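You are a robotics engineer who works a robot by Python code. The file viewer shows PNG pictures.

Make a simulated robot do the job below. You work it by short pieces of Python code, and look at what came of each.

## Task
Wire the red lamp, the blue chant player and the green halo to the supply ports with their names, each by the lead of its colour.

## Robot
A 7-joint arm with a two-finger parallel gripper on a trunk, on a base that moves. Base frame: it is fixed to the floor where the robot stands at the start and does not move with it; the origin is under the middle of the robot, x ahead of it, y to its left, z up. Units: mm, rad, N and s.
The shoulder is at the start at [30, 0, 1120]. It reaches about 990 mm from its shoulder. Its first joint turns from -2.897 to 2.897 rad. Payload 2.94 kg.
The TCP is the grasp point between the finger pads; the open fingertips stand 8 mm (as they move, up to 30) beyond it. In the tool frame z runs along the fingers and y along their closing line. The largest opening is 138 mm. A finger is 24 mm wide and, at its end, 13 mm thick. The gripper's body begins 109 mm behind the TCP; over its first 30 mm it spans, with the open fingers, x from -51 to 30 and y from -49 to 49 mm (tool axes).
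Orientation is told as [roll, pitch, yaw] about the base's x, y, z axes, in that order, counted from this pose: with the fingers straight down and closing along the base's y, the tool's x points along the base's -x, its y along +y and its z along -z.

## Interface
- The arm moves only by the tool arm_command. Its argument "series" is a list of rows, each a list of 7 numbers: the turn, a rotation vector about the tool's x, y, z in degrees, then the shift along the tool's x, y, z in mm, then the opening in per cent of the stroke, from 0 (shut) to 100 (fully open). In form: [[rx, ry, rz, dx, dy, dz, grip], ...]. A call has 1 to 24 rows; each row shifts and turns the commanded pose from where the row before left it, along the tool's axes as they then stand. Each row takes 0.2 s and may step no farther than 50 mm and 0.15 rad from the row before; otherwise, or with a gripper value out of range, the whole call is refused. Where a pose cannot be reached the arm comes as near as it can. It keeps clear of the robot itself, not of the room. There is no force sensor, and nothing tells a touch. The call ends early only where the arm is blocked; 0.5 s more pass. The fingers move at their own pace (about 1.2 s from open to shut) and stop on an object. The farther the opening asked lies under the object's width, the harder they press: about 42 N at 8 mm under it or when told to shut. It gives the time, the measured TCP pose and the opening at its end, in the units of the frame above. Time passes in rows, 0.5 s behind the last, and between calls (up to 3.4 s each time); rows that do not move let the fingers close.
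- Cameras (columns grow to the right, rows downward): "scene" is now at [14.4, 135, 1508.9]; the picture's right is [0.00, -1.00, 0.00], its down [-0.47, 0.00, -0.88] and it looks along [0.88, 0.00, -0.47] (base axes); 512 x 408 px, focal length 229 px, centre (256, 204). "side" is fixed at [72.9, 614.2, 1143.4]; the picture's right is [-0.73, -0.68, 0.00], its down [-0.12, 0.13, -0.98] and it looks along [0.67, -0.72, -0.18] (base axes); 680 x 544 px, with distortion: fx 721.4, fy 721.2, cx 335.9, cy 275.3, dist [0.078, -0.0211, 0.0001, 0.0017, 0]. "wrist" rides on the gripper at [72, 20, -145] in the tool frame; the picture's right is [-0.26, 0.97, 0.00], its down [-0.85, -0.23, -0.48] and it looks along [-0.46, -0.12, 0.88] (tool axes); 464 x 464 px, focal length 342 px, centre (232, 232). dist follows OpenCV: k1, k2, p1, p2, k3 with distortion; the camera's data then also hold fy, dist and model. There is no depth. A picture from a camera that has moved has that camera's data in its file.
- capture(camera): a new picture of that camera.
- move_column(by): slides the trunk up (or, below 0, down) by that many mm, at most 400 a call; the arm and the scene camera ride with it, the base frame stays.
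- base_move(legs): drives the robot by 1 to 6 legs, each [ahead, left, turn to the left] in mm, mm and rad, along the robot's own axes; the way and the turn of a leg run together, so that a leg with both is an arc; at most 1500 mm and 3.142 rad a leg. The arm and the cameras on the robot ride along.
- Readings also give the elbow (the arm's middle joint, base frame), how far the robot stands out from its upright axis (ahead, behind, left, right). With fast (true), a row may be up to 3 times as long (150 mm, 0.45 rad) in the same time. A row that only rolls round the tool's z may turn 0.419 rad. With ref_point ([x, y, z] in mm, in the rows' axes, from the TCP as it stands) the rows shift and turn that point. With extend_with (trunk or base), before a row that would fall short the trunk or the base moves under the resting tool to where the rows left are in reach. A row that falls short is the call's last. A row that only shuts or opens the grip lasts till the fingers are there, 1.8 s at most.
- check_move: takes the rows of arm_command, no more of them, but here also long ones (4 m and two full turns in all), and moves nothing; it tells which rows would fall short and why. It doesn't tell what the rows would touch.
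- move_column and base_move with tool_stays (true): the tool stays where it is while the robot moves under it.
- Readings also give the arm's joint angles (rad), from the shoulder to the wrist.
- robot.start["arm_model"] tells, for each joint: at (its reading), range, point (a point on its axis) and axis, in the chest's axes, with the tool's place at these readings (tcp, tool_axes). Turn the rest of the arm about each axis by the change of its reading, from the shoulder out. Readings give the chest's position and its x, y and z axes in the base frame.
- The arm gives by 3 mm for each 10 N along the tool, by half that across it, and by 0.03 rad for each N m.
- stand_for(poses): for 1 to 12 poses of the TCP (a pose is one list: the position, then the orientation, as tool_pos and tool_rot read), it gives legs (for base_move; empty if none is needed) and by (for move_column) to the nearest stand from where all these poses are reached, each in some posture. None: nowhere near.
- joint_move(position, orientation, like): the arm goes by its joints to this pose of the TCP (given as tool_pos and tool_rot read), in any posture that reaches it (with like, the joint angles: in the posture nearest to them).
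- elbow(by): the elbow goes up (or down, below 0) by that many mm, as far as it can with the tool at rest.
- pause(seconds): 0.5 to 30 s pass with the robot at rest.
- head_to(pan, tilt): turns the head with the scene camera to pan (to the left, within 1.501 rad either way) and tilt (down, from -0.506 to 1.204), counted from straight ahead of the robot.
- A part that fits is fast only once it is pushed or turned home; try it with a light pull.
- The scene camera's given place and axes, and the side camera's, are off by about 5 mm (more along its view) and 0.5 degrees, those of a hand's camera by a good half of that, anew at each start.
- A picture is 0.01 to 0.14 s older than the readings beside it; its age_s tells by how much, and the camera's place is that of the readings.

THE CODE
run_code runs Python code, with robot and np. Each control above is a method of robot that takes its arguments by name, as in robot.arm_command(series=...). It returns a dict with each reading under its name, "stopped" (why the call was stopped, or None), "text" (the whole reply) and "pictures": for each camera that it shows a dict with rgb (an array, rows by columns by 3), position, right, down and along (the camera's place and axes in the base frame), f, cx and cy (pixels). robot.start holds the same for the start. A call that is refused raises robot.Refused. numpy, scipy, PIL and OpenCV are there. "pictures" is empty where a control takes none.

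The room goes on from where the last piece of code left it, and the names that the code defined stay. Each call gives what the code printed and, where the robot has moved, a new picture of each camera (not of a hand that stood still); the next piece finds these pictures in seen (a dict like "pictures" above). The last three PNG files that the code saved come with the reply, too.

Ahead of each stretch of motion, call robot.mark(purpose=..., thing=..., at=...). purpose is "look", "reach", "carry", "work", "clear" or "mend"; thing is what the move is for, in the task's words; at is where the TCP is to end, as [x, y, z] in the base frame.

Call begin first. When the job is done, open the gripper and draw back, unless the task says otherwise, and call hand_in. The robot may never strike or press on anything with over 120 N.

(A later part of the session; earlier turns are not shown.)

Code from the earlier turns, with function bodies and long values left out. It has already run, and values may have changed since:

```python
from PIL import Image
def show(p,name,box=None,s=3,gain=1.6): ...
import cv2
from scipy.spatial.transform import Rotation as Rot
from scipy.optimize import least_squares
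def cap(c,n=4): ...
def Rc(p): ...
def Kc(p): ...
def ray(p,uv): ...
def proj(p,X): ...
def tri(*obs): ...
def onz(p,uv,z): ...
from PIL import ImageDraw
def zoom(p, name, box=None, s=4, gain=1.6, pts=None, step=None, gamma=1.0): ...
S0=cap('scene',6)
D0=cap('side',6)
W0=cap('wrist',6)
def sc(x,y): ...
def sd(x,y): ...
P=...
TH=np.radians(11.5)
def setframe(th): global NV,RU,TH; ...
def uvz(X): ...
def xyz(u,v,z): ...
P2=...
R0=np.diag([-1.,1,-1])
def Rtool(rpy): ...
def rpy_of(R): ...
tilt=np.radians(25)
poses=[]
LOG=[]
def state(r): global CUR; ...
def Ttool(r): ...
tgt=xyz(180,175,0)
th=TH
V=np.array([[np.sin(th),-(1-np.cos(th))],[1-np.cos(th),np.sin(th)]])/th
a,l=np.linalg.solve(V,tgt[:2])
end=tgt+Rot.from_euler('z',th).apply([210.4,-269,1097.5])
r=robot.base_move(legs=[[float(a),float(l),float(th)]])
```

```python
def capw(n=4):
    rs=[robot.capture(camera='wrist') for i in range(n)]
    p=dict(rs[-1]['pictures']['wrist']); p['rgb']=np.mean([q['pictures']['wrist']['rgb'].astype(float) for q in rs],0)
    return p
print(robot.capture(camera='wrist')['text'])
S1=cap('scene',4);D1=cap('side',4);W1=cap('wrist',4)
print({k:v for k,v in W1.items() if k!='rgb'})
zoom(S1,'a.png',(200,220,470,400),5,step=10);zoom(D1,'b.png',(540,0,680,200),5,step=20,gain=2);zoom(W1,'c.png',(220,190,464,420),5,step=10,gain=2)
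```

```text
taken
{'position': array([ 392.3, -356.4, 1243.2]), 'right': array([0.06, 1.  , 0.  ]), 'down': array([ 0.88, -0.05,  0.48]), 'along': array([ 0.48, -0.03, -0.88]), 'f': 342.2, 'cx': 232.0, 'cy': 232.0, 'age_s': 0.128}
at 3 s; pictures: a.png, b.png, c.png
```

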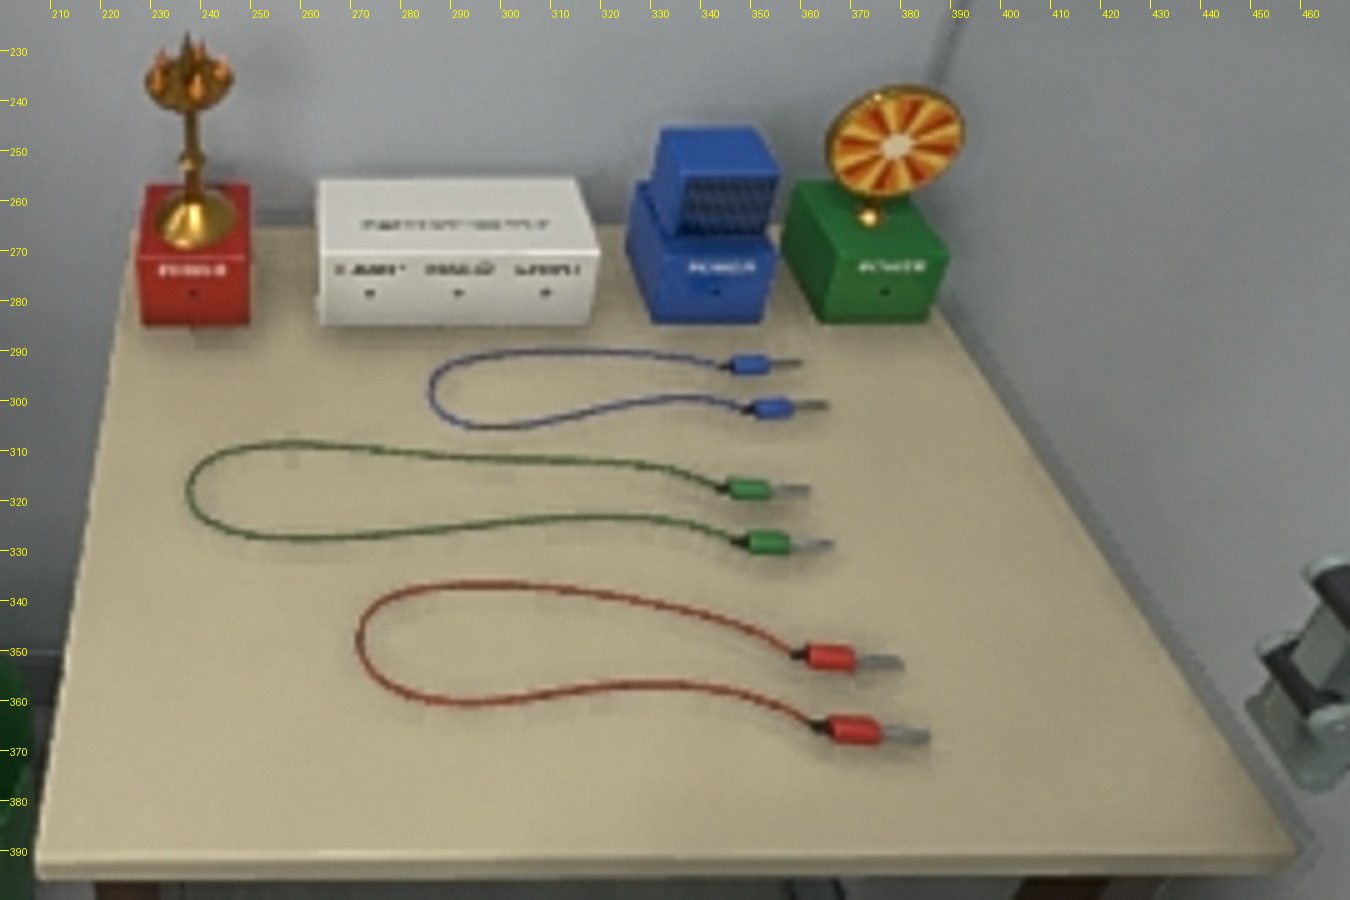

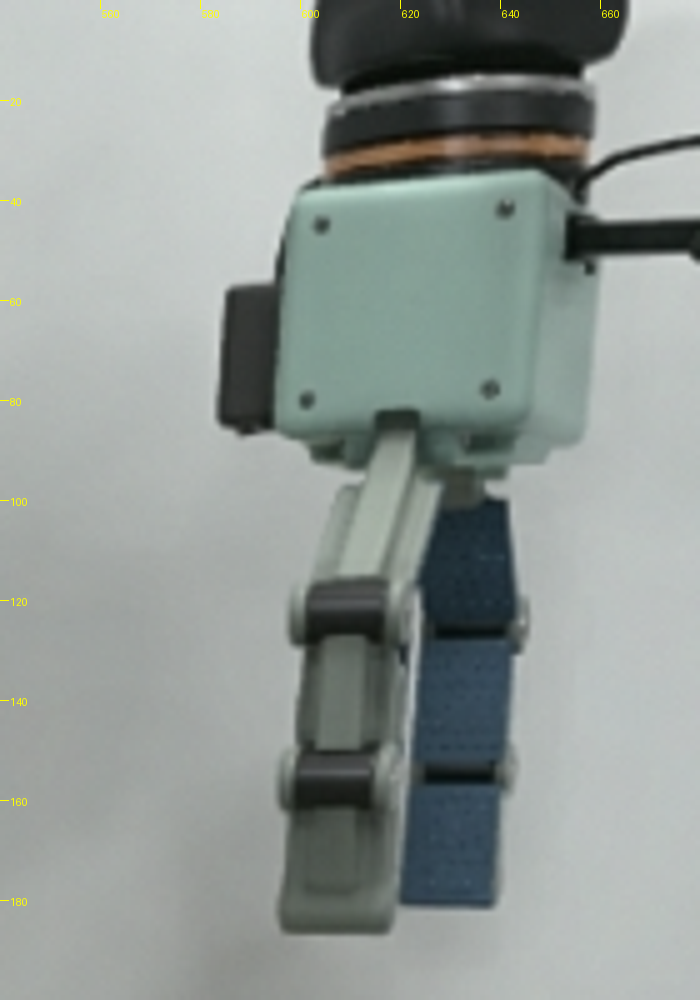

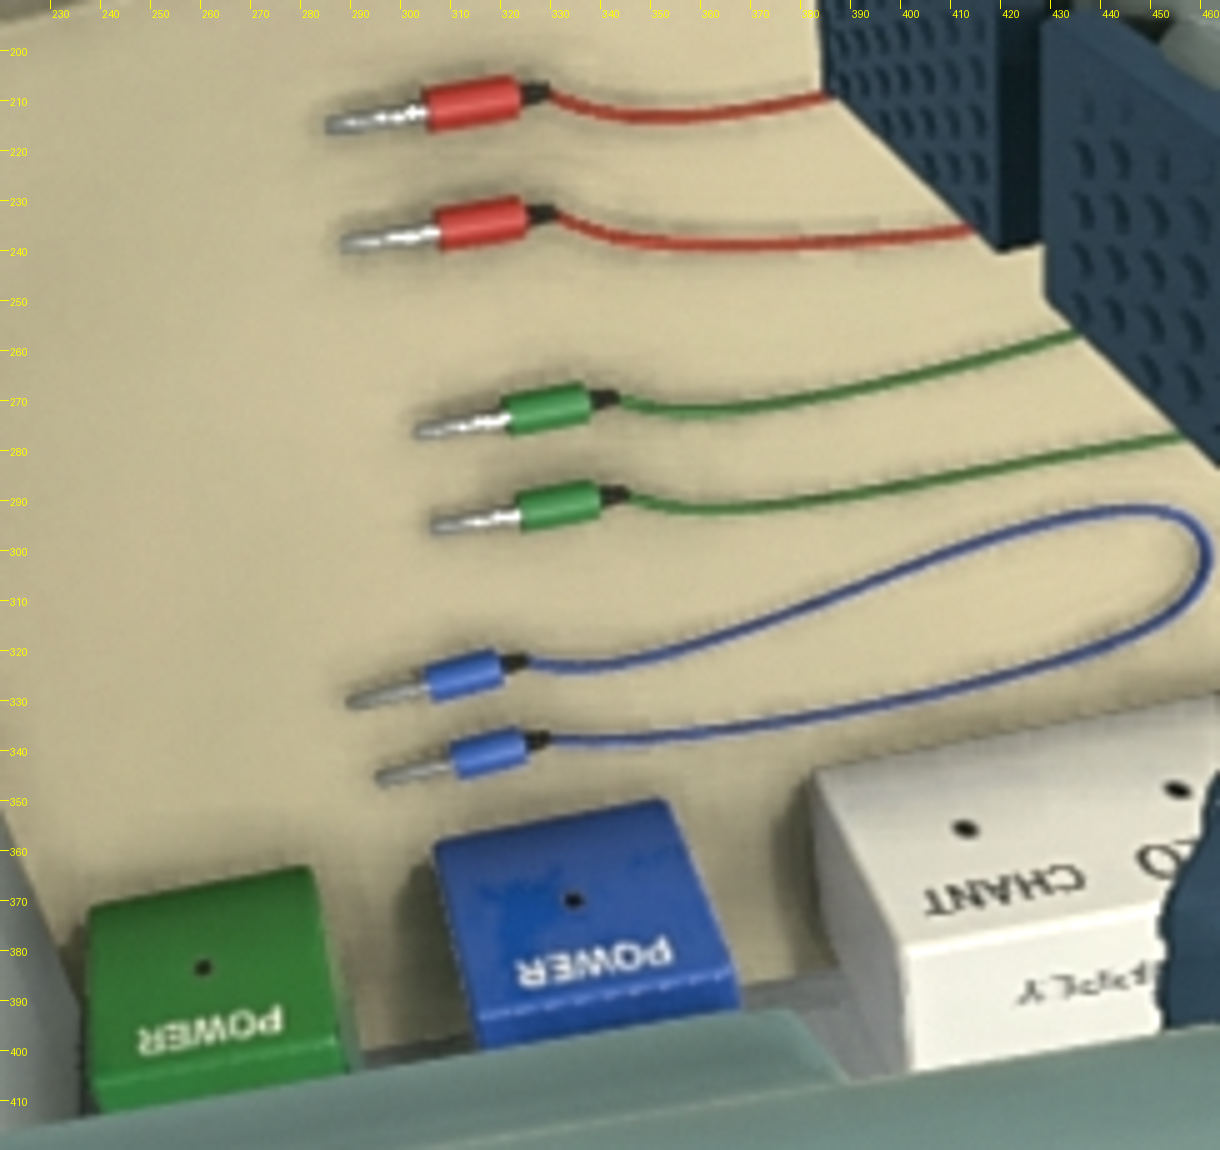

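```python
from scipy import ndimage as ndi
def darkblob(p,uv,r=4,it=3,ch=None):
    a=p['rgb'].astype(float); g=a.max(2) if ch is None else a[...,ch]
    u,v=uv
    for i in range(it):
        x0,y0=int(u-2*r-2),int(v-2*r-2); x0=max(x0,0);y0=max(y0,0)
        sub=g[y0:y0+int(4*r+5),x0:x0+int(4*r+5)]
        Y,X=np.mgrid[:sub.shape[0],:sub.shape[1]]; X=X+x0+.5;Y=Y+y0+.5
        d=np.hypot(X-u,Y-v); ring=(d>r)&(d<r*1.4+1); bg=np.median(sub[ring]); mn=sub[d<r].min()
        w=np.clip((bg-sub)/(bg-mn+1e-6)-0.3,0,0.5)*(d<=r)
        u,v=(w*X).sum()/w.sum(),(w*Y).sum()/w.sum()
    return np.array([u,v])
def colmask(p,col):
    a=p['rgb'].astype(float)+4; R,G,B=a[...,0],a[...,1],a[...,2]
    if col=='r': return np.log(R/G)
    if col=='g': return np.log(G/R)
    return np.log(B/R)
def bodyblob(p,uv,col,r,op=2):
    m=colmask(p,col); u,v=uv; x0,y0=max(int(u-r),0),max(int(v-r),0); s=4
    sub=m[y0:y0+int(2*r+1),x0:x0+int(2*r+1)]
    big=cv2.resize(sub,None,fx=s,fy=s,interpolation=cv2.INTER_CUBIC)
    bg=np.median(sub); fg=m[int(v)-1:int(v)+2,int(u)-1:int(u)+2].mean()
    k=(big>bg+0.42*(fg-bg)).astype(np.uint8); n=int(op*s)|1
    k=cv2.morphologyEx(k,cv2.MORPH_OPEN,cv2.getStructuringElement(cv2.MORPH_ELLIPSE,(n,n)))
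    lab,_=ndi.label(k); k=lab==lab[int((v-y0)*s),int((u-x0)*s)]
    Y,X=np.nonzero(k); return np.array([x0+(X.mean()+.5)/s,y0+(Y.mean()+.5)/s])
OBS=[]  # (pic, camtype, name, uv, sigma)
def add(p,cam,name,uv,sig=0.4): OBS.append((p,cam,name,np.array(uv,float),sig))
holes=['lampH','LAMP','HALO','CHANT','chantH','haloH']; plugs=['b1','b2','g1','g2','r1','r2']
s1=lambda x,y:(200+x/5,220+y/5); w1=lambda x,y:(220+x/5,190+y/5); w0=lambda x,y:(170+x/4,260+y/4)
for k in holes:
    add(S0,'scene',k,darkblob(S0,sc(*P[k][0]),1.8),0.4); add(D0,'side',k,darkblob(D0,sd(*P[k][1]),3.2),0.25)
for k,q in zip(holes,[(193,293),(370,293),(458,293),(546,293),(716,292),(884,291)]): add(S1,'scene',k,darkblob(S1,s1(*q),1.8),0.4)
for k,q in zip(holes[2:],[(1177,790),(965,829),(573,900),(203,968)]): add(W1,'wrist',k,darkblob(W1,w1(*q),3.5),0.25)
for k in plugs:
    add(S0,'scene',k,bodyblob(S0,sc(*P[k][0]),k[0],8,1.5),0.5); add(D0,'side',k,np.array(sd(*P[k][1])),1.0)
for k,q in zip(plugs,[(749,365),(774,408),(749,489),(769,542),(831,657),(854,730)]): add(S1,'scene',k,bodyblob(S1,s1(*q),k[0],9,2),0.5)
for k,q in zip(plugs,[(490,753),(464,676),(558,505),(547,408),(482,223),(472,103)]): add(W1,'wrist',k,bodyblob(W1,w1(*q),k[0],16,4),0.4)
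for k,q in zip(plugs[2:],[(646,501),(621,451),(547,361),(521,301)]): add(W0,'wrist',k,bodyblob(W0,w0(*q),k[0],14,4),0.4)
# pin tips
for k,q in zip(plugs,[(803,363),(829,405),(810,491),(834,545),(904,663),(930,737)]): add(S1,'scene',k+'t',s1(*q),0.6)
for k,q in zip(plugs,[(376,779),(346,703),(430,528),(414,432),(341,246),(325,126)]): add(W1,'wrist',k+'t',w1(*q),0.6)
for k,q in zip(plugs[2:],[(564,523),(536,474),(458,384),(431,325)]): add(W0,'wrist',k+'t',w0(*q),0.6)
d0=lambda x,y:(170+x/4,260+y/4)
for k,q in zip(plugs,[(704,382),(788,395),(892,447),(982,464),(1174,491),(1274,512)]): add(D0,'side',k+'t',d0(*q),0.8)
CAL={'wrist':np.zeros(6),'side':np.zeros(6),'scene':np.zeros(6)}
def corr(p,c):
    R=Rc(p); q=dict(p); q['position']=np.array(p['position'],float)+R.T@c[:3]
    R2=Rot.from_rotvec(c[3:]/1000).as_matrix()@R; q['right'],q['down'],q['along']=R2; return q
def fix(p,cam): return corr(p,CAL[cam])
PT={}
def BA(verbose=True,extra=None):
    names=sorted({o[2] for o in OBS})
    for n in names:
        if n not in PT:
            ob=[(fix(o[0],o[1]),o[3]) for o in OBS if o[2]==n]; PT[n]=tri(*ob)[0]
    pics={}
    for o in OBS: pics.setdefault(id(o[0]),(o[0],o[1],[]))[2].append(o)
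    pl=list(pics.values())
    x0=np.r_[CAL['wrist'],CAL['side'],CAL['scene'],TH*1000,852,820,788,np.concatenate([PT[n] for n in names]),np.zeros(6*len(pl))]
    idx={n:i for i,n in enumerate(names)}
    def f(x,det=False):
        cal={'wrist':x[:6],'side':x[6:12],'scene':x[12:18]}; th,vf,zh,zp=x[18:22]; th=th/1000
        X=x[22:22+3*len(names)].reshape(-1,3); E=x[22+3*len(names):].reshape(-1,6)
        res=[x[:3]/2.5,x[3:6]/4,x[6:9]/np.array([4,4,7]),x[9:12]/7,x[12:15]/np.array([4,4,7]),x[15:18]/7]; dd=[]
        for (p,cam,os),e in zip(pl,E):
            q=corr(p,cal[cam]+e); sg=p.get('sg',(0.25,0.7)) if cam!='side' else (0.01,0.01)
            res.append(e[:3]/sg[0]); res.append(e[3:]/sg[1])
            uv=proj(q,X[[idx[o[2]] for o in os]]); er=uv-np.array([o[3] for o in os])
            res.append((er/np.array([o[4] for o in os])[:,None]).ravel())
            if det: dd.append((cam,e,{o[2]:np.round(a,1).tolist() for o,a in zip(os,er)}))
        n=np.array([np.cos(th),np.sin(th),0])
        for k in holes: res.append([(X[idx[k]]@n-vf)/0.3,(X[idx[k]][2]-zh)/0.2])
        for k in names:
            if k[0] in 'rgb' and k[1] in '12': res.append([(X[idx[k]][2]-zp)/(0.3 if len(k)==2 else 0.7)])
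        if extra: res.append(extra(cal,{k:X[idx[k]] for k in names},th,vf,zh,zp))
        if det: return dd
        return np.concatenate([np.ravel(r) for r in res])
    s=least_squares(f,x0,loss='soft_l1',f_scale=2,x_scale=1.0,max_nfev=40)
    x=s.x; CAL['wrist'],CAL['side'],CAL['scene']=x[:6],x[6:12],x[12:18]
    for n in names: PT[n]=x[22+3*idx[n]:25+3*idx[n]]
    global VF,ZH,ZP,COV
    setframe(x[18]/1000); VF,ZH,ZP=x[19:22]
    COV=np.linalg.inv(s.jac.T@s.jac); sdv=np.sqrt(np.diag(COV))
    print('cost',s.cost,len(s.fun),'TH',np.degrees(TH),'VF,ZH,ZP',x[19:22],'sd',sdv[18:22]); print(CAL,sdv[:6])
    for n in names: print(n,uvz(PT[n]),sdv[22+3*idx[n]:25+3*idx[n]])
    if verbose:
        for d in f(x,True): print(d)
for p in (S0,W0): p['sg']=(0.7,1.2)
BA()
```

```text
cost 6.630859607912617 216 TH 12.074415716104138 VF,ZH,ZP [842.61 825.32 793.47] sd [3.63 3.   3.3  3.22]
{'wrist': array([-0.57,  0.01,  1.08, -0.73,  1.14,  1.43]), 'side': array([-1.56, -2.75,  1.19, -2.57,  1.8 , -0.73]), 'scene': array([-2.58,  1.39, -8.16,  1.88,  1.59, -0.39])} [2.39 2.19 2.32 3.09 2.88 2.51]
CHANT [255.95 842.57 825.32] [3.17 2.63 3.3 ]
HALO [186.28 842.61 825.31] [3.08 2.64 3.3 ]
LAMP [116.22 842.61 825.32] [3.02 2.65 3.3 ]
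b1 [406.55 798.09 793.5 ] [3.34 2.78 3.24]
b1t [448.41 800.49 793.44] [3.53 2.92 3.3 ]
b2 [409.29 759.06 793.47] [3.2  2.74 3.24]
b2t [451.79 761.32 793.31] [3.39 2.89 3.3 ]
chantH [390.51 842.59 825.34] [3.4  2.73 3.3 ]
g1 [367.12 692.99 793.53] [2.9  2.6  3.24]
g1t [409.74 691.61 793.24] [3.04 2.71 3.29]
g2 [365.61 653.83 793.54] [2.78 2.57 3.23]
g2t [408.53 651.76 793.24] [2.92 2.68 3.27]
haloH [524.99 842.64 825.32] [3.71 3.01 3.3 ]
lampH [-23.33 842.63 825.32] [2.94 2.79 3.3 ]
r1 [375.45 580.93 793.5 ] [2.62 2.53 3.23]
r1t [418.09 577.38 793.22] [2.74 2.65 3.25]
r2 [372.02 540.95 793.49] [2.54 2.51 3.22]
r2t [414.46 537.06 793.1 ] [2.64 2.63 3.24]
('scene', array([-0.02,  0.04, -0.01,  0.11,  0.03,  0.01]), {'lampH': [-0.0, 0.2], 'LAMP': [-0.0, 0.0], 'HALO': [0.0, -0.1], 'CHANT': [0.0, -0.1], 'chantH': [-0.0, -0.0], 'haloH': [0.2, -0.0], 'b1': [0.0, 0.1], 'b2': [-0.1, 0.1], 'g1': [-0.1, -0.1], 'g2': [0.0, 0.1], 'r1': [0.0, -0.0], 'r2': [-0.1, -0.0]})
('side', array([-0., -0.,  0., -0.,  0., -0.]), {'lampH': [0.0, -0.0], 'LAMP': [0.0, 0.0], 'HALO': [0.0, -0.0], 'CHANT': [-0.1, -0.0], 'chantH': [-0.1, 0.0], 'haloH': [0.0, 0.0], 'b1': [-0.3, 0.4], 'b2': [0.1, -0.1], 'g1': [-0.3, 0.3], 'g2': [-0.4, 0.4], 'r1': [-0.5, 0.1], 'r2': [-0.3, 0.1], 'b1t': [0.2, 0.1], 'b2t': [0.3, -0.2], 'g1t': [0.3, -0.0], 'g2t': [0.5, 0.0], 'r1t': [0.1, -0.4], 'r2t': [0.2, -0.3]})
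('scene', array([-0.01, -0.  , -0.01, -0.02,  0.01, -0.01]), {'lampH': [-0.1, 0.1], 'LAMP': [0.0, -0.0], 'HALO': [-0.1, -0.0], 'CHANT': [0.2, 0.0], 'chantH': [0.1, -0.1], 'haloH': [0.1, -0.3], 'b1': [-0.1, 0.0], 'b2': [-0.0, 0.0], 'g1': [-0.2, -0.1], 'g2': [0.0, 0.0], 'r1': [-0.1, -0.0], 'r2': [-0.0, -0.0], 'b1t': [-0.1, -0.0], 'b2t': [-0.1, 0.1], 'g1t': [0.1, 0.1], 'g2t': [-0.1, 0.3], 'r1t': [-0.2, 0.2], 'r2t': [0.2, 0.2]})
('wrist', array([-0.01, -0.02,  0.02, -0.13,  0.04,  0.01]), {'HALO': [0.0, 0.0], 'CHANT': [0.0, -0.0], 'chantH': [-0.0, -0.1], 'haloH': [0.0, -0.1], 'b1': [-0.1, -0.0], 'b2': [-0.0, 0.0], 'g1': [-0.1, 0.0], 'g2': [-0.1, 0.1], 'r1': [-0.1, -0.1], 'r2': [-0.1, -0.1], 'b1t': [0.0, 0.1], 'b2t': [0.1, 0.2], 'g1t': [0.3, 0.1], 'g2t': [0.1, 0.2], 'r1t': [-0.1, -0.1], 'r2t': [0.3, -0.0]})
('wrist', array([ 0.03,  0.18, -0.04,  0.33, -0.01,  0.09]), {'g1': [-0.1, -0.2], 'g2': [0.1, -0.2], 'r1': [-0.0, -0.1], 'r2': [0.0, 0.0], 'g1t': [-0.1, 0.2], 'g2t': [0.1, 0.3], 'r1t': [0.1, 0.3], 'r2t': [-0.0, 0.4]})
at 3 s; pictures: none, as the robot has not moved
```

```python
from scipy.interpolate import CubicSpline, PchipInterpolator
from scipy.spatial.transform import RotationSpline
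def Rg(yaw,tilt=20,lean=0):
    # yaw: direction of the pin, deg, counted from the socket axis (+v), left positive; lean: about the pin
    return Rot.from_euler('z',TH+np.radians(yaw)).as_matrix()@Rot.from_euler('x',np.radians(lean)).as_matrix()@Rot.from_euler('y',-np.radians(tilt)).as_matrix()@R0
CMD=list(Ttool(CUR)); GRIP=100
def plan(wps,vmax=42,wmax=0.135,ease=True,n=None,start=None):
    p0,Ra=start or CMD
    Ps=np.array([p0]+[w[0] for w in wps]); Rs=Rot.from_matrix([Ra]+[w[1] for w in wps])
    seg=[max(np.linalg.norm(Ps[i+1]-Ps[i])/vmax,(Rs[i].inv()*Rs[i+1]).magnitude()/wmax,1e-3) for i in range(len(wps))]
    T=np.r_[0,np.cumsum(seg)]
    fp=PchipInterpolator(T,Ps); rv=np.array([(r*Rs[0].inv()).as_rotvec() for r in Rs]); fr=PchipInterpolator(T,rv)
    tt=np.linspace(0,T[-1],600); PP=fp(tt); RR=Rot.from_rotvec(fr(tt))*Rs[0]
    ds=np.maximum(np.linalg.norm(np.diff(PP,axis=0),axis=1)/vmax,(RR[:-1].inv()*RR[1:]).magnitude()/wmax); S=np.r_[0,np.cumsum(ds+1e-9)]
    N=n or max(1,int(np.ceil(S[-1]+(2 if ease else 0))))
    w=np.ones(N)
    if ease and N>=4: w[0]=w[-1]=0.3; w[1]=w[-2]=0.72
    elif ease and N==3: w[0]=w[-1]=0.6
    s=np.cumsum(w)/w.sum()*S[-1]; t=np.interp(s,S,tt)
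    return [(fp(x),(Rot.from_rotvec(fr(x))*Rs[0]).as_matrix()) for x in t]
def rows_of(poses,grip,start=None):
    p,R=start or CMD; rows=[]
    gs=grip if hasattr(grip,'__len__') else [grip]*len(poses)
    for (q,Q),g in zip(poses,gs):
        rows.append([float(x) for x in np.r_[np.degrees(Rot.from_matrix(R.T@Q).as_rotvec()),R.T@(q-p),g]]); p,R=q,Q
    return rows
def run(poses,grip=None):
    global CMD,GRIP
    if grip is None: grip=GRIP
    rows=rows_of(poses,grip)
    r=robot.arm_command(series=rows); state(r)
    CMD=[np.array(poses[-1][0]),np.array(poses[-1][1])]; GRIP=rows[-1][6]
    p,R=Ttool(r); print('rows',len(rows),'meas-cmd uvz',uvz(p-CMD[0]),'rot mrad',1000*Rot.from_matrix(R@CMD[1].T).as_rotvec())
    return r
def mark(purpose,thing,at): robot.mark(purpose=purpose,thing=thing,at=[float(x) for x in at])
def plugyaw(k):
    d=uvz(PT[k+'t']-PT[k]); return np.degrees(np.arctan2(-d[0],d[1]))
print({k:round(plugyaw(k),1) for k in plugs})
R=Rg(plugyaw('r1'),20); pre=PT['r1']-R[:,2]*85
ps=plan([(pre,R)]); print(len(ps),uvz(pre))
print(robot.check_move(series=rows_of(ps,22))['text'])
mark('reach','red lead',pre)
r=run(ps,22); print(r['text'])
```

```text
{'b1': np.float64(-86.7), 'b2': np.float64(-87.0), 'g1': np.float64(-91.9), 'g2': np.float64(-92.8), 'r1': np.float64(-94.8), 'r2': np.float64(-95.2)}
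15 [346.48 583.35 873.38]
every row is in reach
t 6.9 stopped None uvz [346.26 586.55 873.3 ] rpy deg [ -0.23 -20.17 -82.62] w 30.4 q [-0.367, 0.59, -0.635, 2.149, -0.026, 0.464, 1.492] elbow [ 121.52  417.01 1403.3 ]
rows 15 meas-cmd uvz [-0.23  3.2  -0.08] rot mrad [-3.39  3.35 -0.22]
clock: 6.9
tool_pos: [646.0, -215.9, 873.3]
tool_rot: [-0.004, -0.352, -1.442]
grip_width: 30.4
joint angles: [-0.367, 0.59, -0.635, 2.149, -0.026, 0.464, 1.492]
elbow: [433.2, -31.6, 1403.3]
joints allow a turn about the tool's z of: [2.443, -5.411]
trunk travel left (down, up): [-340.0, 113.0]
robot x, y, heading: [204.8, -140.4, 0.205]
stands out: [468.0, 283.0, 283.0, 283.0]
chest position: [206.4, -141.2, 1120.6]
chest axes: [[0.9791, 0.2035, 0.0001], [-0.2035, 0.9791, 0.0], [-0.0001, 0.0, 1.0]]
head pan, tilt: [0.0, 0.485]
at 7 s; pictures: scene, wrist, side
```

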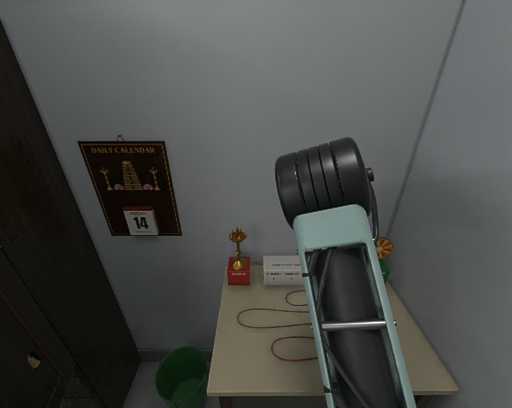

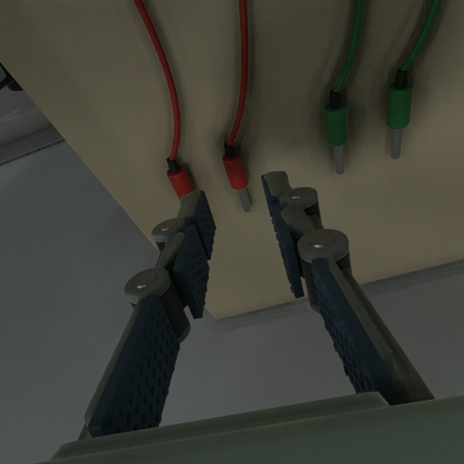

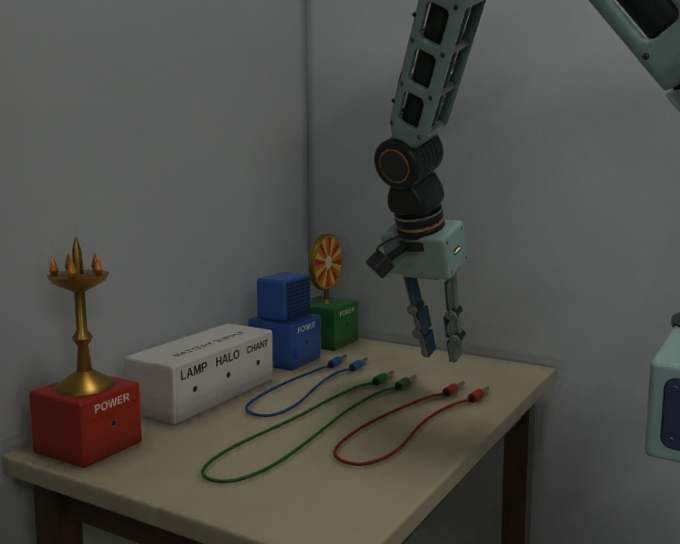

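```python
D2=cap('side',4);W2=cap('wrist',4);T2=Ttool(CUR)
def camtool(p,T):
    return T[1].T@(p['position']-T[0]), Rc(p)@T[1]
np.set_printoptions(precision=3)
for p,T in [(W0,Ttool(robot.start)),(W2,T2)]: print(camtool(p,T))
print(seen['wrist']['position'],W2['position'])
np.set_printoptions(precision=2)
zoom(W2,'a.png',(140,60,430,320),4.5,step=10,gain=2.6,pts=proj(fix(W2,'wrist'),[PT[k] for k in PT if k[0] in 'rg']));zoom(D2,'b.png',(350,200,510,420),6,step=10,gain=2.6,pts=proj(fix(D2,'side'),[T2[0]+T2[1]@np.array([x,y,z]) for x in (-12,12) for y in (-15.2,15.2) for z in (0,30)]))
```

```text
(array([  73.1,   19.7, -145.6]), array([[-0.261,  0.965, -0.001],
       [-0.848, -0.23 , -0.477],
       [-0.461, -0.124,  0.879]]))
(array([  73.259,   18.937, -145.129]), array([[-0.262,  0.965, -0.   ],
       [-0.849, -0.23 , -0.476],
       [-0.459, -0.124,  0.88 ]]))
[650.1 -95.6 984.2] [650.1 -95.6 984.2]
at 7 s; pictures: a.png, b.png
```

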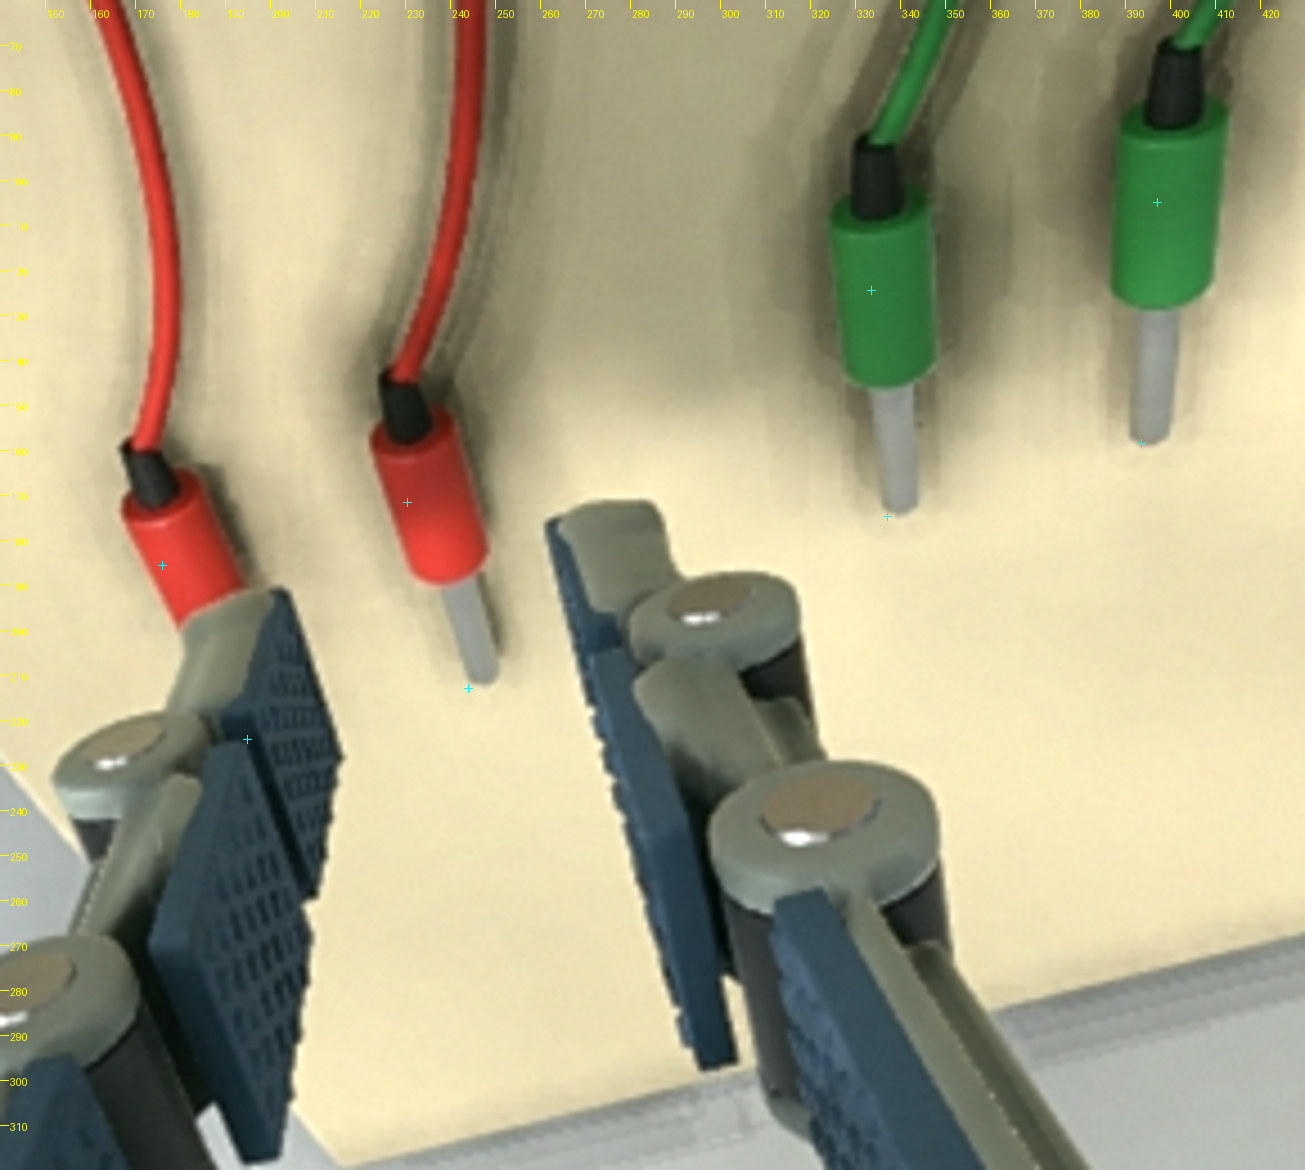

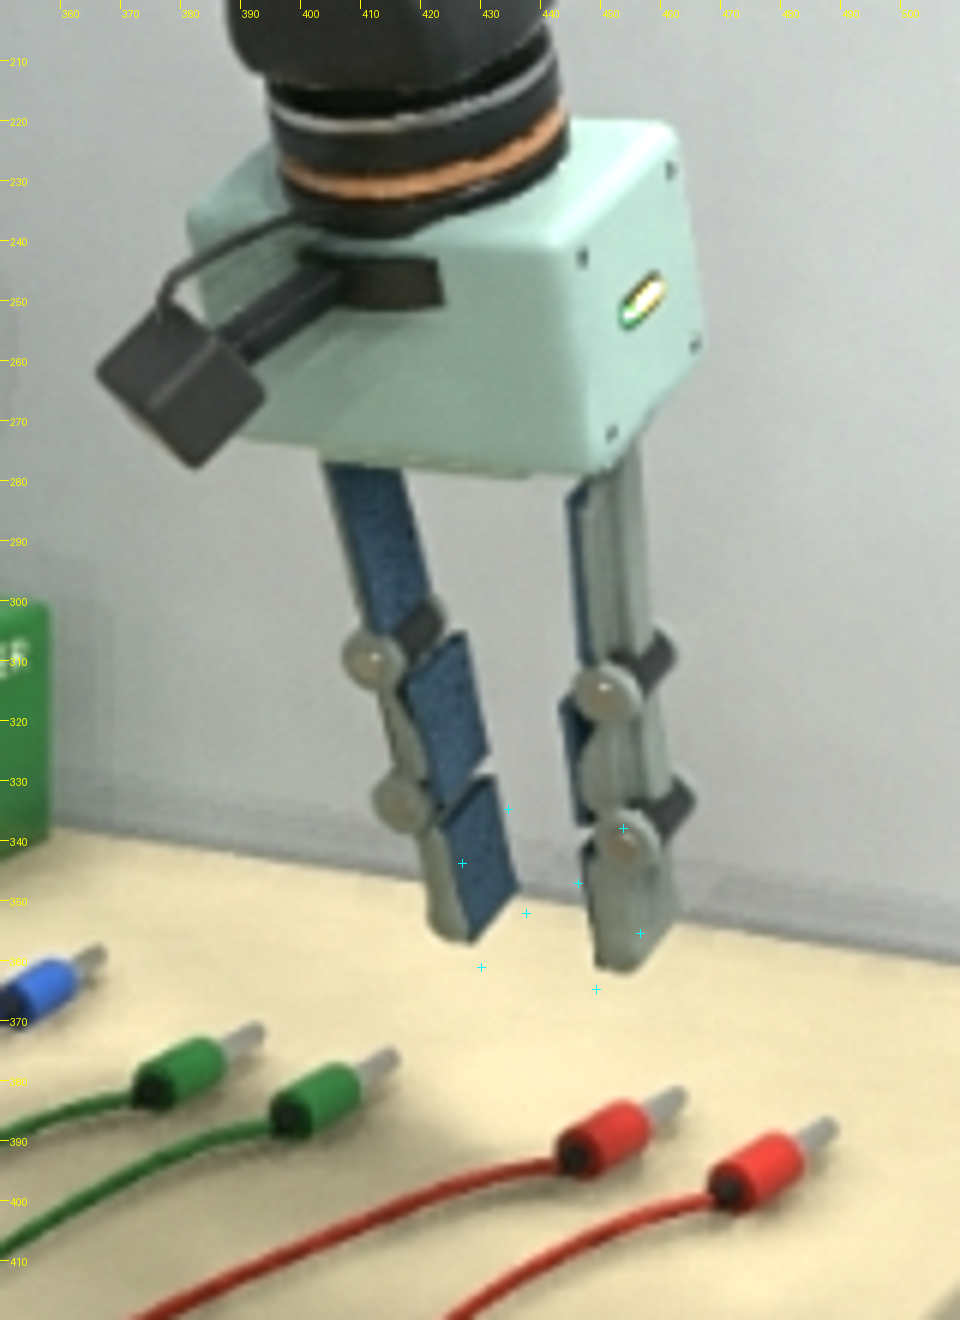

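```python
# stations: tool pose readings; points fixed in the world (PT) or in the tool (TP)
MC=np.array([72.4,19.6,-145.2]); 
a_=np.array([-0.4600,-0.1240,0.8792]); a_/=np.linalg.norm(a_); r_=np.array([-0.2603,0.9655,0.0]); r_-=a_*(r_@a_); r_/=np.linalg.norm(r_); MR=np.array([r_,np.cross(a_,r_),a_])
WB={k:v for k,v in W2.items() if k!='rgb'}
def wcam(T,cal=None,base=None):
    q=dict(base or WB); q['position']=T[0]+T[1]@MC; q['right'],q['down'],q['along']=MR@T[1].T
    return corr(q,CAL['wrist'] if cal is None else cal)
ST={}
def station(name,r,W,sg=(0.4,1.0)):
    p,R=Ttool(r); R2=Rc(W).T@MR; Rm=Rot.from_matrix([R,R2]).mean().as_matrix(); p2=W['position']-Rm@MC
    ST[name]=dict(T=((p+p2)/2,Rm),sg=sg,e=np.zeros(6),W=W,raw=(p,R)); print(name,'cam in tool',R.T@(W['position']-p))
def Tst(name,e=None):
    s=ST[name]; e=s['e'] if e is None else e
    return s['T'][0]+e[:3],Rot.from_rotvec(e[3:]/1000).as_matrix()@s['T'][1]
r1_=dict(tool_pos=[465.9,-362.2,1098.0],tool_rot=[0.001,0,0.205])
station('0',robot.start,W0,(0.8,1.5)); station('1',r1_,W1,(0.5,1)); station('2',CUR,W2)
O2=[]  # (camera: 'wrist'|'side'|picture, station, name, uv, sigma) ; names starting with '@' are in the tool frame
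for p,cam,n,uv,sg in OBS:
    if cam=='wrist': O2.append(('wrist','0' if p is W0 else '1',n,uv,sg))
    elif cam=='side': O2.append(('side',None,n,uv,sg))
    else: O2.append(('S0' if p is S0 else 'S1',None,n,uv,sg))
def ob(cam,st,n,uv,sg=0.5): O2.append((cam,st,n,np.array(uv,float),sg))
w2=lambda x,y:(140+x/4.5,60+y/4.5); d2=lambda x,y:(350+x/6,200+y/6)
for k,q in [('r1',(431,510)),('g2',(885,295)),('g1',(1166,208))]: ob('wrist','2',k,w2(*q),1.0)
for k,q in [('r1t',(484,677)),('g2t',(901,507)),('g1t',(1150,436))]: ob('wrist','2',k,w2(*q),0.8)
ob('wrist','2','@a+-',w2(283,588),.6);ob('wrist','2','@a--',w2(343,757),.6);ob('wrist','2','@a++',w2(545,521),.6)
ob('side','2','@a++',d2(472,941),.6);ob('side','2','@a-+',d2(520,888),.6);ob('side','2','@a+-',d2(596,967),.8)
ob('wrist','1','@o+-',(96.5,232.5),.7);ob('wrist','1','@o--',(116.5,270.5),.7);ob('wrist','1','@o++',(382,161),.7);ob('wrist','1','@o-+',(384.5,207),1.2)
ob('side','1','@o+-',(540+497/5,907/5),.6);ob('side','1','@o--',(540+402/5,903/5),.8)
FG={'a':[15.2,23.],'o':[68.9,8.]}; FW=[12.]; FGW={'a':15.2,'o':68.9}
TP={}
SC={'S0':S0,'S1':S1}; EXTRA=[]; BASEH=True
def BA2(verbose=False,only=None):
    global VF,ZH,ZP
    wn=sorted({o[2] for o in O2 if o[2][0] not in '@#'}); tn=sorted({o[2] for o in O2 if o[2][0]=='#'}); sn=list(ST); fn=list(FG)
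    x0=np.r_[CAL['wrist'],CAL['side'],CAL['scene'],TH*1000,VF,ZH,ZP,FW[0]]; n0=len(x0)
    x0=np.r_[x0,np.ravel([PT[n] for n in wn]),np.ravel([TP[n] for n in tn]),np.ravel([ST[n]['e'] for n in sn]),np.ravel([FG[n] for n in fn]),np.zeros(12)]
    i1=n0+3*len(wn); i2=i1+3*len(tn); i3=i2+6*len(sn); i4=i3+2*len(fn)
    groups={}
    for o in O2: groups.setdefault((o[0],o[1]),[]).append(o)
    def f(x,det=False):
        cw,cs,cc=x[:6],x[6:12],x[12:18]; th,vf,zh,zp,fw=x[18:23]; th/=1000
        X=dict(zip(wn,x[n0:i1].reshape(-1,3))); Y=dict(zip(tn,x[i1:i2].reshape(-1,3))); E=dict(zip(sn,x[i2:i3].reshape(-1,6))); F=dict(zip(fn,x[i3:i4].reshape(-1,2))); ES={'S0':x[i4:i4+6],'S1':x[i4+6:]}
        res=[cw[:3]/2.5,cw[3:]/4.5,cs[:3]/np.array([4,4,7]),cs[3:]/7,cc[:3]/np.array([4,4,7]),cc[3:]/7,[(fw-11.8)/0.7]]; dd=[]
        for n in sn: res+= [E[n][:3]/ST[n]['sg'][0],E[n][3:]/ST[n]['sg'][1]]
        for n in ES: res+=[ES[n][:3]/0.8,ES[n][3:]/1.2]
        for n in fn: res.append([(F[n][0]-FGW[n])/0.5,(F[n][1]-(8 if n=='o' else 23))/(0.5 if n=='o' else 5)])
        TT={n:Tst(n,E[n]) for n in sn}; side=corr(DB,cs)
        for (cam,s),os in groups.items():
            q=wcam(TT[s],cw) if cam=='wrist' else side if cam=='side' else corr(SC[cam],cc+ES[cam])
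            pts=[]
            for o in os:
                n=o[2]
                if n[0]=='@': sx=1 if n[2]=='+' else -1; sy=1 if n[3]=='+' else -1; pts.append(TT[s][0]+TT[s][1]@np.array([sx*fw,sy*F[n[1]][0],F[n[1]][1]]))
                elif n[0]=='#': pts.append(TT[s][0]+TT[s][1]@Y[n])
                else: pts.append(X[n])
            er=proj(q,pts)-np.array([o[3] for o in os]); res.append((er/np.array([o[4] for o in os])[:,None]).ravel())
            if det: dd.append((cam,s,{o[2]:np.round(a,1).tolist() for o,a in zip(os,er)}))
        nn=np.array([np.cos(th),np.sin(th),0])
        for k in holes: res.append([(X[k]@nn-vf)/0.2,(X[k][2]-zh)/0.15])
        for k in wn:
            if k[0] in 'rgb' and k[1] in '12': res.append([(X[k][2]-zp)/(0.7 if k[-1]=='t' else 0.3)])
        for ex in EXTRA: res.append(ex(X,Y,TT,zp))
        if det: return dd
        return np.concatenate([np.ravel(r) for r in res])
    s=least_squares(f,x0,loss='soft_l1',f_scale=2,max_nfev=25,ftol=1e-5); x=s.x
    CAL['wrist'],CAL['side'],CAL['scene']=x[:6],x[6:12],x[12:18]; setframe(x[18]/1000); VF,ZH,ZP,FW[0]=x[19:23]
    PT.update(zip(wn,x[n0:i1].reshape(-1,3))); TP.update(zip(tn,x[i1:i2].reshape(-1,3))); FG.update(zip(fn,x[i3:i4].reshape(-1,2)))
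    for n,e in zip(sn,x[i2:i3].reshape(-1,6)): ST[n]['e']=e
    sdv=np.sqrt(np.diag(np.linalg.pinv(s.jac.T@s.jac)))
    print('cost',round(s.cost,1),len(s.fun),'TH',round(np.degrees(TH),2),'VF,ZH,ZP,fw',x[19:23],'sd',sdv[18:23]); print(CAL,sdv[:6]); print('fingers',FG)
    for i,n in enumerate(wn):
        if only is None or n in only: print(n,uvz(PT[n]),sdv[n0+3*i:n0+3*i+3])
    for i,n in enumerate(tn): print(n,TP[n],sdv[i1+3*i:i1+3*i+3])
    print({n:np.round(ST[n]['e'],1).tolist() for n in sn[-4:]})
    if verbose:
        for d in f(x,True)[-verbose:]: print(d)
DB={k:v for k,v in D0.items() if k!='rgb'}
BA2(8)
```

```text
0 cam in tool [  73.1   19.7 -145.6]
1 cam in tool [  70.88   20.81 -145.18]
2 cam in tool [  73.26   18.94 -145.13]
cost 18.1 257 TH 12.07 VF,ZH,ZP,fw [843.97 818.88 787.31  11.76] sd [2.79 1.39 1.36 1.11 0.16]
{'wrist': array([-2.  , -0.87,  4.04, -1.97,  5.56, -0.2 ]), 'side': array([-1.09,  1.86,  3.5 , -2.11,  0.98, -0.05]), 'scene': array([-1.65,  3.45, -6.08,  3.81, -0.81, -0.13])} [0.44 0.43 1.05 1.65 2.17 1.74]
fingers {'a': array([15.64, 28.29]), 'o': array([69.22,  7.68])}
CHANT [260.29 843.94 818.87] [1.17 1.05 1.36]
HALO [190.4  843.97 818.86] [1.18 1.09 1.36]
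LAMP [120.08 843.97 818.88] [1.27 1.21 1.36]
b1 [411.4  798.9  787.33] [1.31 1.14 1.16]
b1t [453.42 801.42 787.19] [1.6  1.33 1.3 ]
b2 [414.04 759.77 787.29] [1.21 1.09 1.15]
b2t [456.72 762.11 787.07] [1.5  1.29 1.29]
chantH [395.38 843.96 818.89] [1.23 1.04 1.36]
g1 [371.69 693.3  787.41] [0.84 0.87 1.15]
g1t [413.91 692.1  786.82] [0.92 1.   1.24]
g2 [370.12 654.13 787.44] [0.74 0.84 1.14]
g2t [412.65 652.44 786.74] [0.78 0.96 1.21]
haloH [530.56 844.   818.87] [1.41 1.18 1.36]
lampH [-19.91 843.99 818.89] [1.45 1.37 1.36]
r1 [379.94 581.16 787.44] [0.64 0.81 1.12]
r1t [422.05 577.62 786.77] [0.65 0.89 1.14]
r2 [376.03 540.99 787.35] [0.69 0.78 1.13]
r2t [418.65 537.06 786.98] [0.87 0.94 1.21]
{'0': [0.1, 0.1, 0.1, 0.0, -0.2, 0.3], '1': [0.0, -0.3, -0.1, -0.3, 0.2, -0.2], '2': [-0.0, 0.1, 0.1, -0.0, -0.1, -0.0]}
('S0', None, {'lampH': [-0.0, 0.2], 'LAMP': [-0.0, 0.0], 'HALO': [0.0, -0.1], 'CHANT': [0.0, -0.1], 'chantH': [-0.0, -0.0], 'haloH': [0.1, -0.1], 'b1': [0.1, 0.0], 'b2': [-0.1, 0.1], 'g1': [-0.1, -0.0], 'g2': [0.0, 0.1], 'r1': [0.0, -0.0], 'r2': [-0.2, 0.0]})
('side', None, {'lampH': [0.0, 0.0], 'LAMP': [-0.0, 0.0], 'HALO': [0.0, -0.0], 'CHANT': [-0.1, -0.0], 'chantH': [-0.1, -0.0], 'haloH': [0.1, -0.1], 'b1': [-0.2, 0.2], 'b2': [0.3, -0.2], 'g1': [0.0, 0.2], 'g2': [-0.2, 0.3], 'r1': [-0.4, 0.0], 'r2': [-0.2, 0.1], 'b1t': [0.3, -0.0], 'b2t': [0.4, -0.3], 'g1t': [0.3, 0.1], 'g2t': [0.3, 0.2], 'r1t': [0.1, -0.2], 'r2t': [0.3, -0.3]})
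('S1', None, {'lampH': [-0.0, 0.1], 'LAMP': [0.1, -0.0], 'HALO': [-0.1, 0.0], 'CHANT': [0.3, 0.0], 'chantH': [0.1, -0.2], 'haloH': [0.1, -0.3], 'b1': [-0.0, 0.0], 'b2': [0.0, 0.0], 'g1': [-0.1, -0.1], 'g2': [0.1, 0.1], 'r1': [0.0, -0.1], 'r2': [-0.1, 0.0], 'b1t': [-0.1, -0.1], 'b2t': [-0.1, 0.1], 'g1t': [-0.0, 0.1], 'g2t': [-0.2, 0.2], 'r1t': [-0.4, 0.2], 'r2t': [0.1, 0.2]})
('wrist', '1', {'HALO': [0.0, 0.0], 'CHANT': [-0.0, -0.0], 'chantH': [-0.0, -0.1], 'haloH': [0.1, -0.1], 'b1': [-0.0, -0.0], 'b2': [0.0, 0.0], 'g1': [-0.2, -0.0], 'g2': [-0.3, 0.1], 'r1': [-0.3, 0.1], 'r2': [-0.1, -0.0], 'b1t': [0.1, 0.2], 'b2t': [0.1, 0.2], 'g1t': [0.5, -0.0], 'g2t': [0.3, 0.2], 'r1t': [0.2, -0.2], 'r2t': [0.3, 0.1], '@o+-': [0.3, -0.1], '@o--': [0.1, -0.2], '@o++': [-0.0, -0.1], '@o-+': [0.6, 0.6]})
('wrist', '0', {'g1': [-0.1, -0.1], 'g2': [-0.0, -0.2], 'r1': [-0.2, 0.0], 'r2': [0.0, -0.1], 'g1t': [0.1, 0.1], 'g2t': [0.4, 0.2], 'r1t': [0.3, 0.1], 'r2t': [-0.0, 0.3]})
('wrist', '2', {'r1': [-0.7, -2.0], 'g2': [-0.1, -0.9], 'g1': [0.0, -0.6], 'r1t': [0.2, 0.7], 'g2t': [0.0, 0.6], 'g1t': [0.2, 0.5], '@a+-': [0.3, -0.1], '@a--': [-0.4, 0.4], '@a++': [-0.2, 0.0]})
('side', '2', {'@a++': [0.4, 0.3], '@a-+': [-0.2, 0.2], '@a+-': [-0.5, -0.4]})
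('side', '1', {'@o+-': [-0.4, -0.1], '@o--': [0.4, 0.4]})
at 7 s; pictures: none, as the robot has not moved
```

```python
def sync(st):
    # returns a map from wanted true pose to commanded pose
    p,R=Tst(st); dp=CMD[0]-p; dR=CMD[1]@R.T
    return lambda q,Q:(np.array(q)+dp,dR@Q)
def grasp_pose(c,yaw,tilt=20,lean=0,clear=1.2,back=9.7):
    R=Rg(yaw,tilt,lean); ax=Rg(yaw,0)@np.array([-1.,0,0]); t=np.radians(tilt)
    up=Rg(yaw,0,lean)@np.array([0,0,-1.])
    h=28.3*np.cos(t)+11.8*np.sin(t)+clear-7.5
    return c-ax*back+up*h,R
m=sync('2'); g=grasp_pose(np.r_[PT['r1'][:2],ZP],plugyaw('r1')); print(uvz(g[0]))
mid=(g[0]-g[1][:,2]*25,g[1])
mark('reach','red lead',g[0])
r=run(plan([m(*mid),m(*g)],vmax=18),19)
D3=cap('side',4);W3=cap('wrist',4); station('3',r,W3)
zoom(W3,'a.png',(140,100,380,320),5,step=10,gain=2.6,pts=proj(wcam(Tst('3')),[PT[k] for k in PT if k[0] in 'rg']));zoom(D3,'b.png',(410,340,510,420),10,step=10,gain=2.6)
```

```text
[370.27 581.97 811.64]
t 8.4 stopped None uvz [369.41 581.09 811.1 ] rpy deg [  0.17 -20.17 -82.68] w 26.3 q [-0.232, 0.737, -0.545, 2.143, 0.026, 0.297, 1.443] elbow [ 138.11  463.57 1363.  ]
rows 6 meas-cmd uvz [-1.68  2.03 -0.74] rot mrad [-5.46 -0.35  1.28]
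3 cam in tool [  72.08   19.49 -147.22]
at 8 s; pictures: scene, wrist, side, a.png, b.png
```

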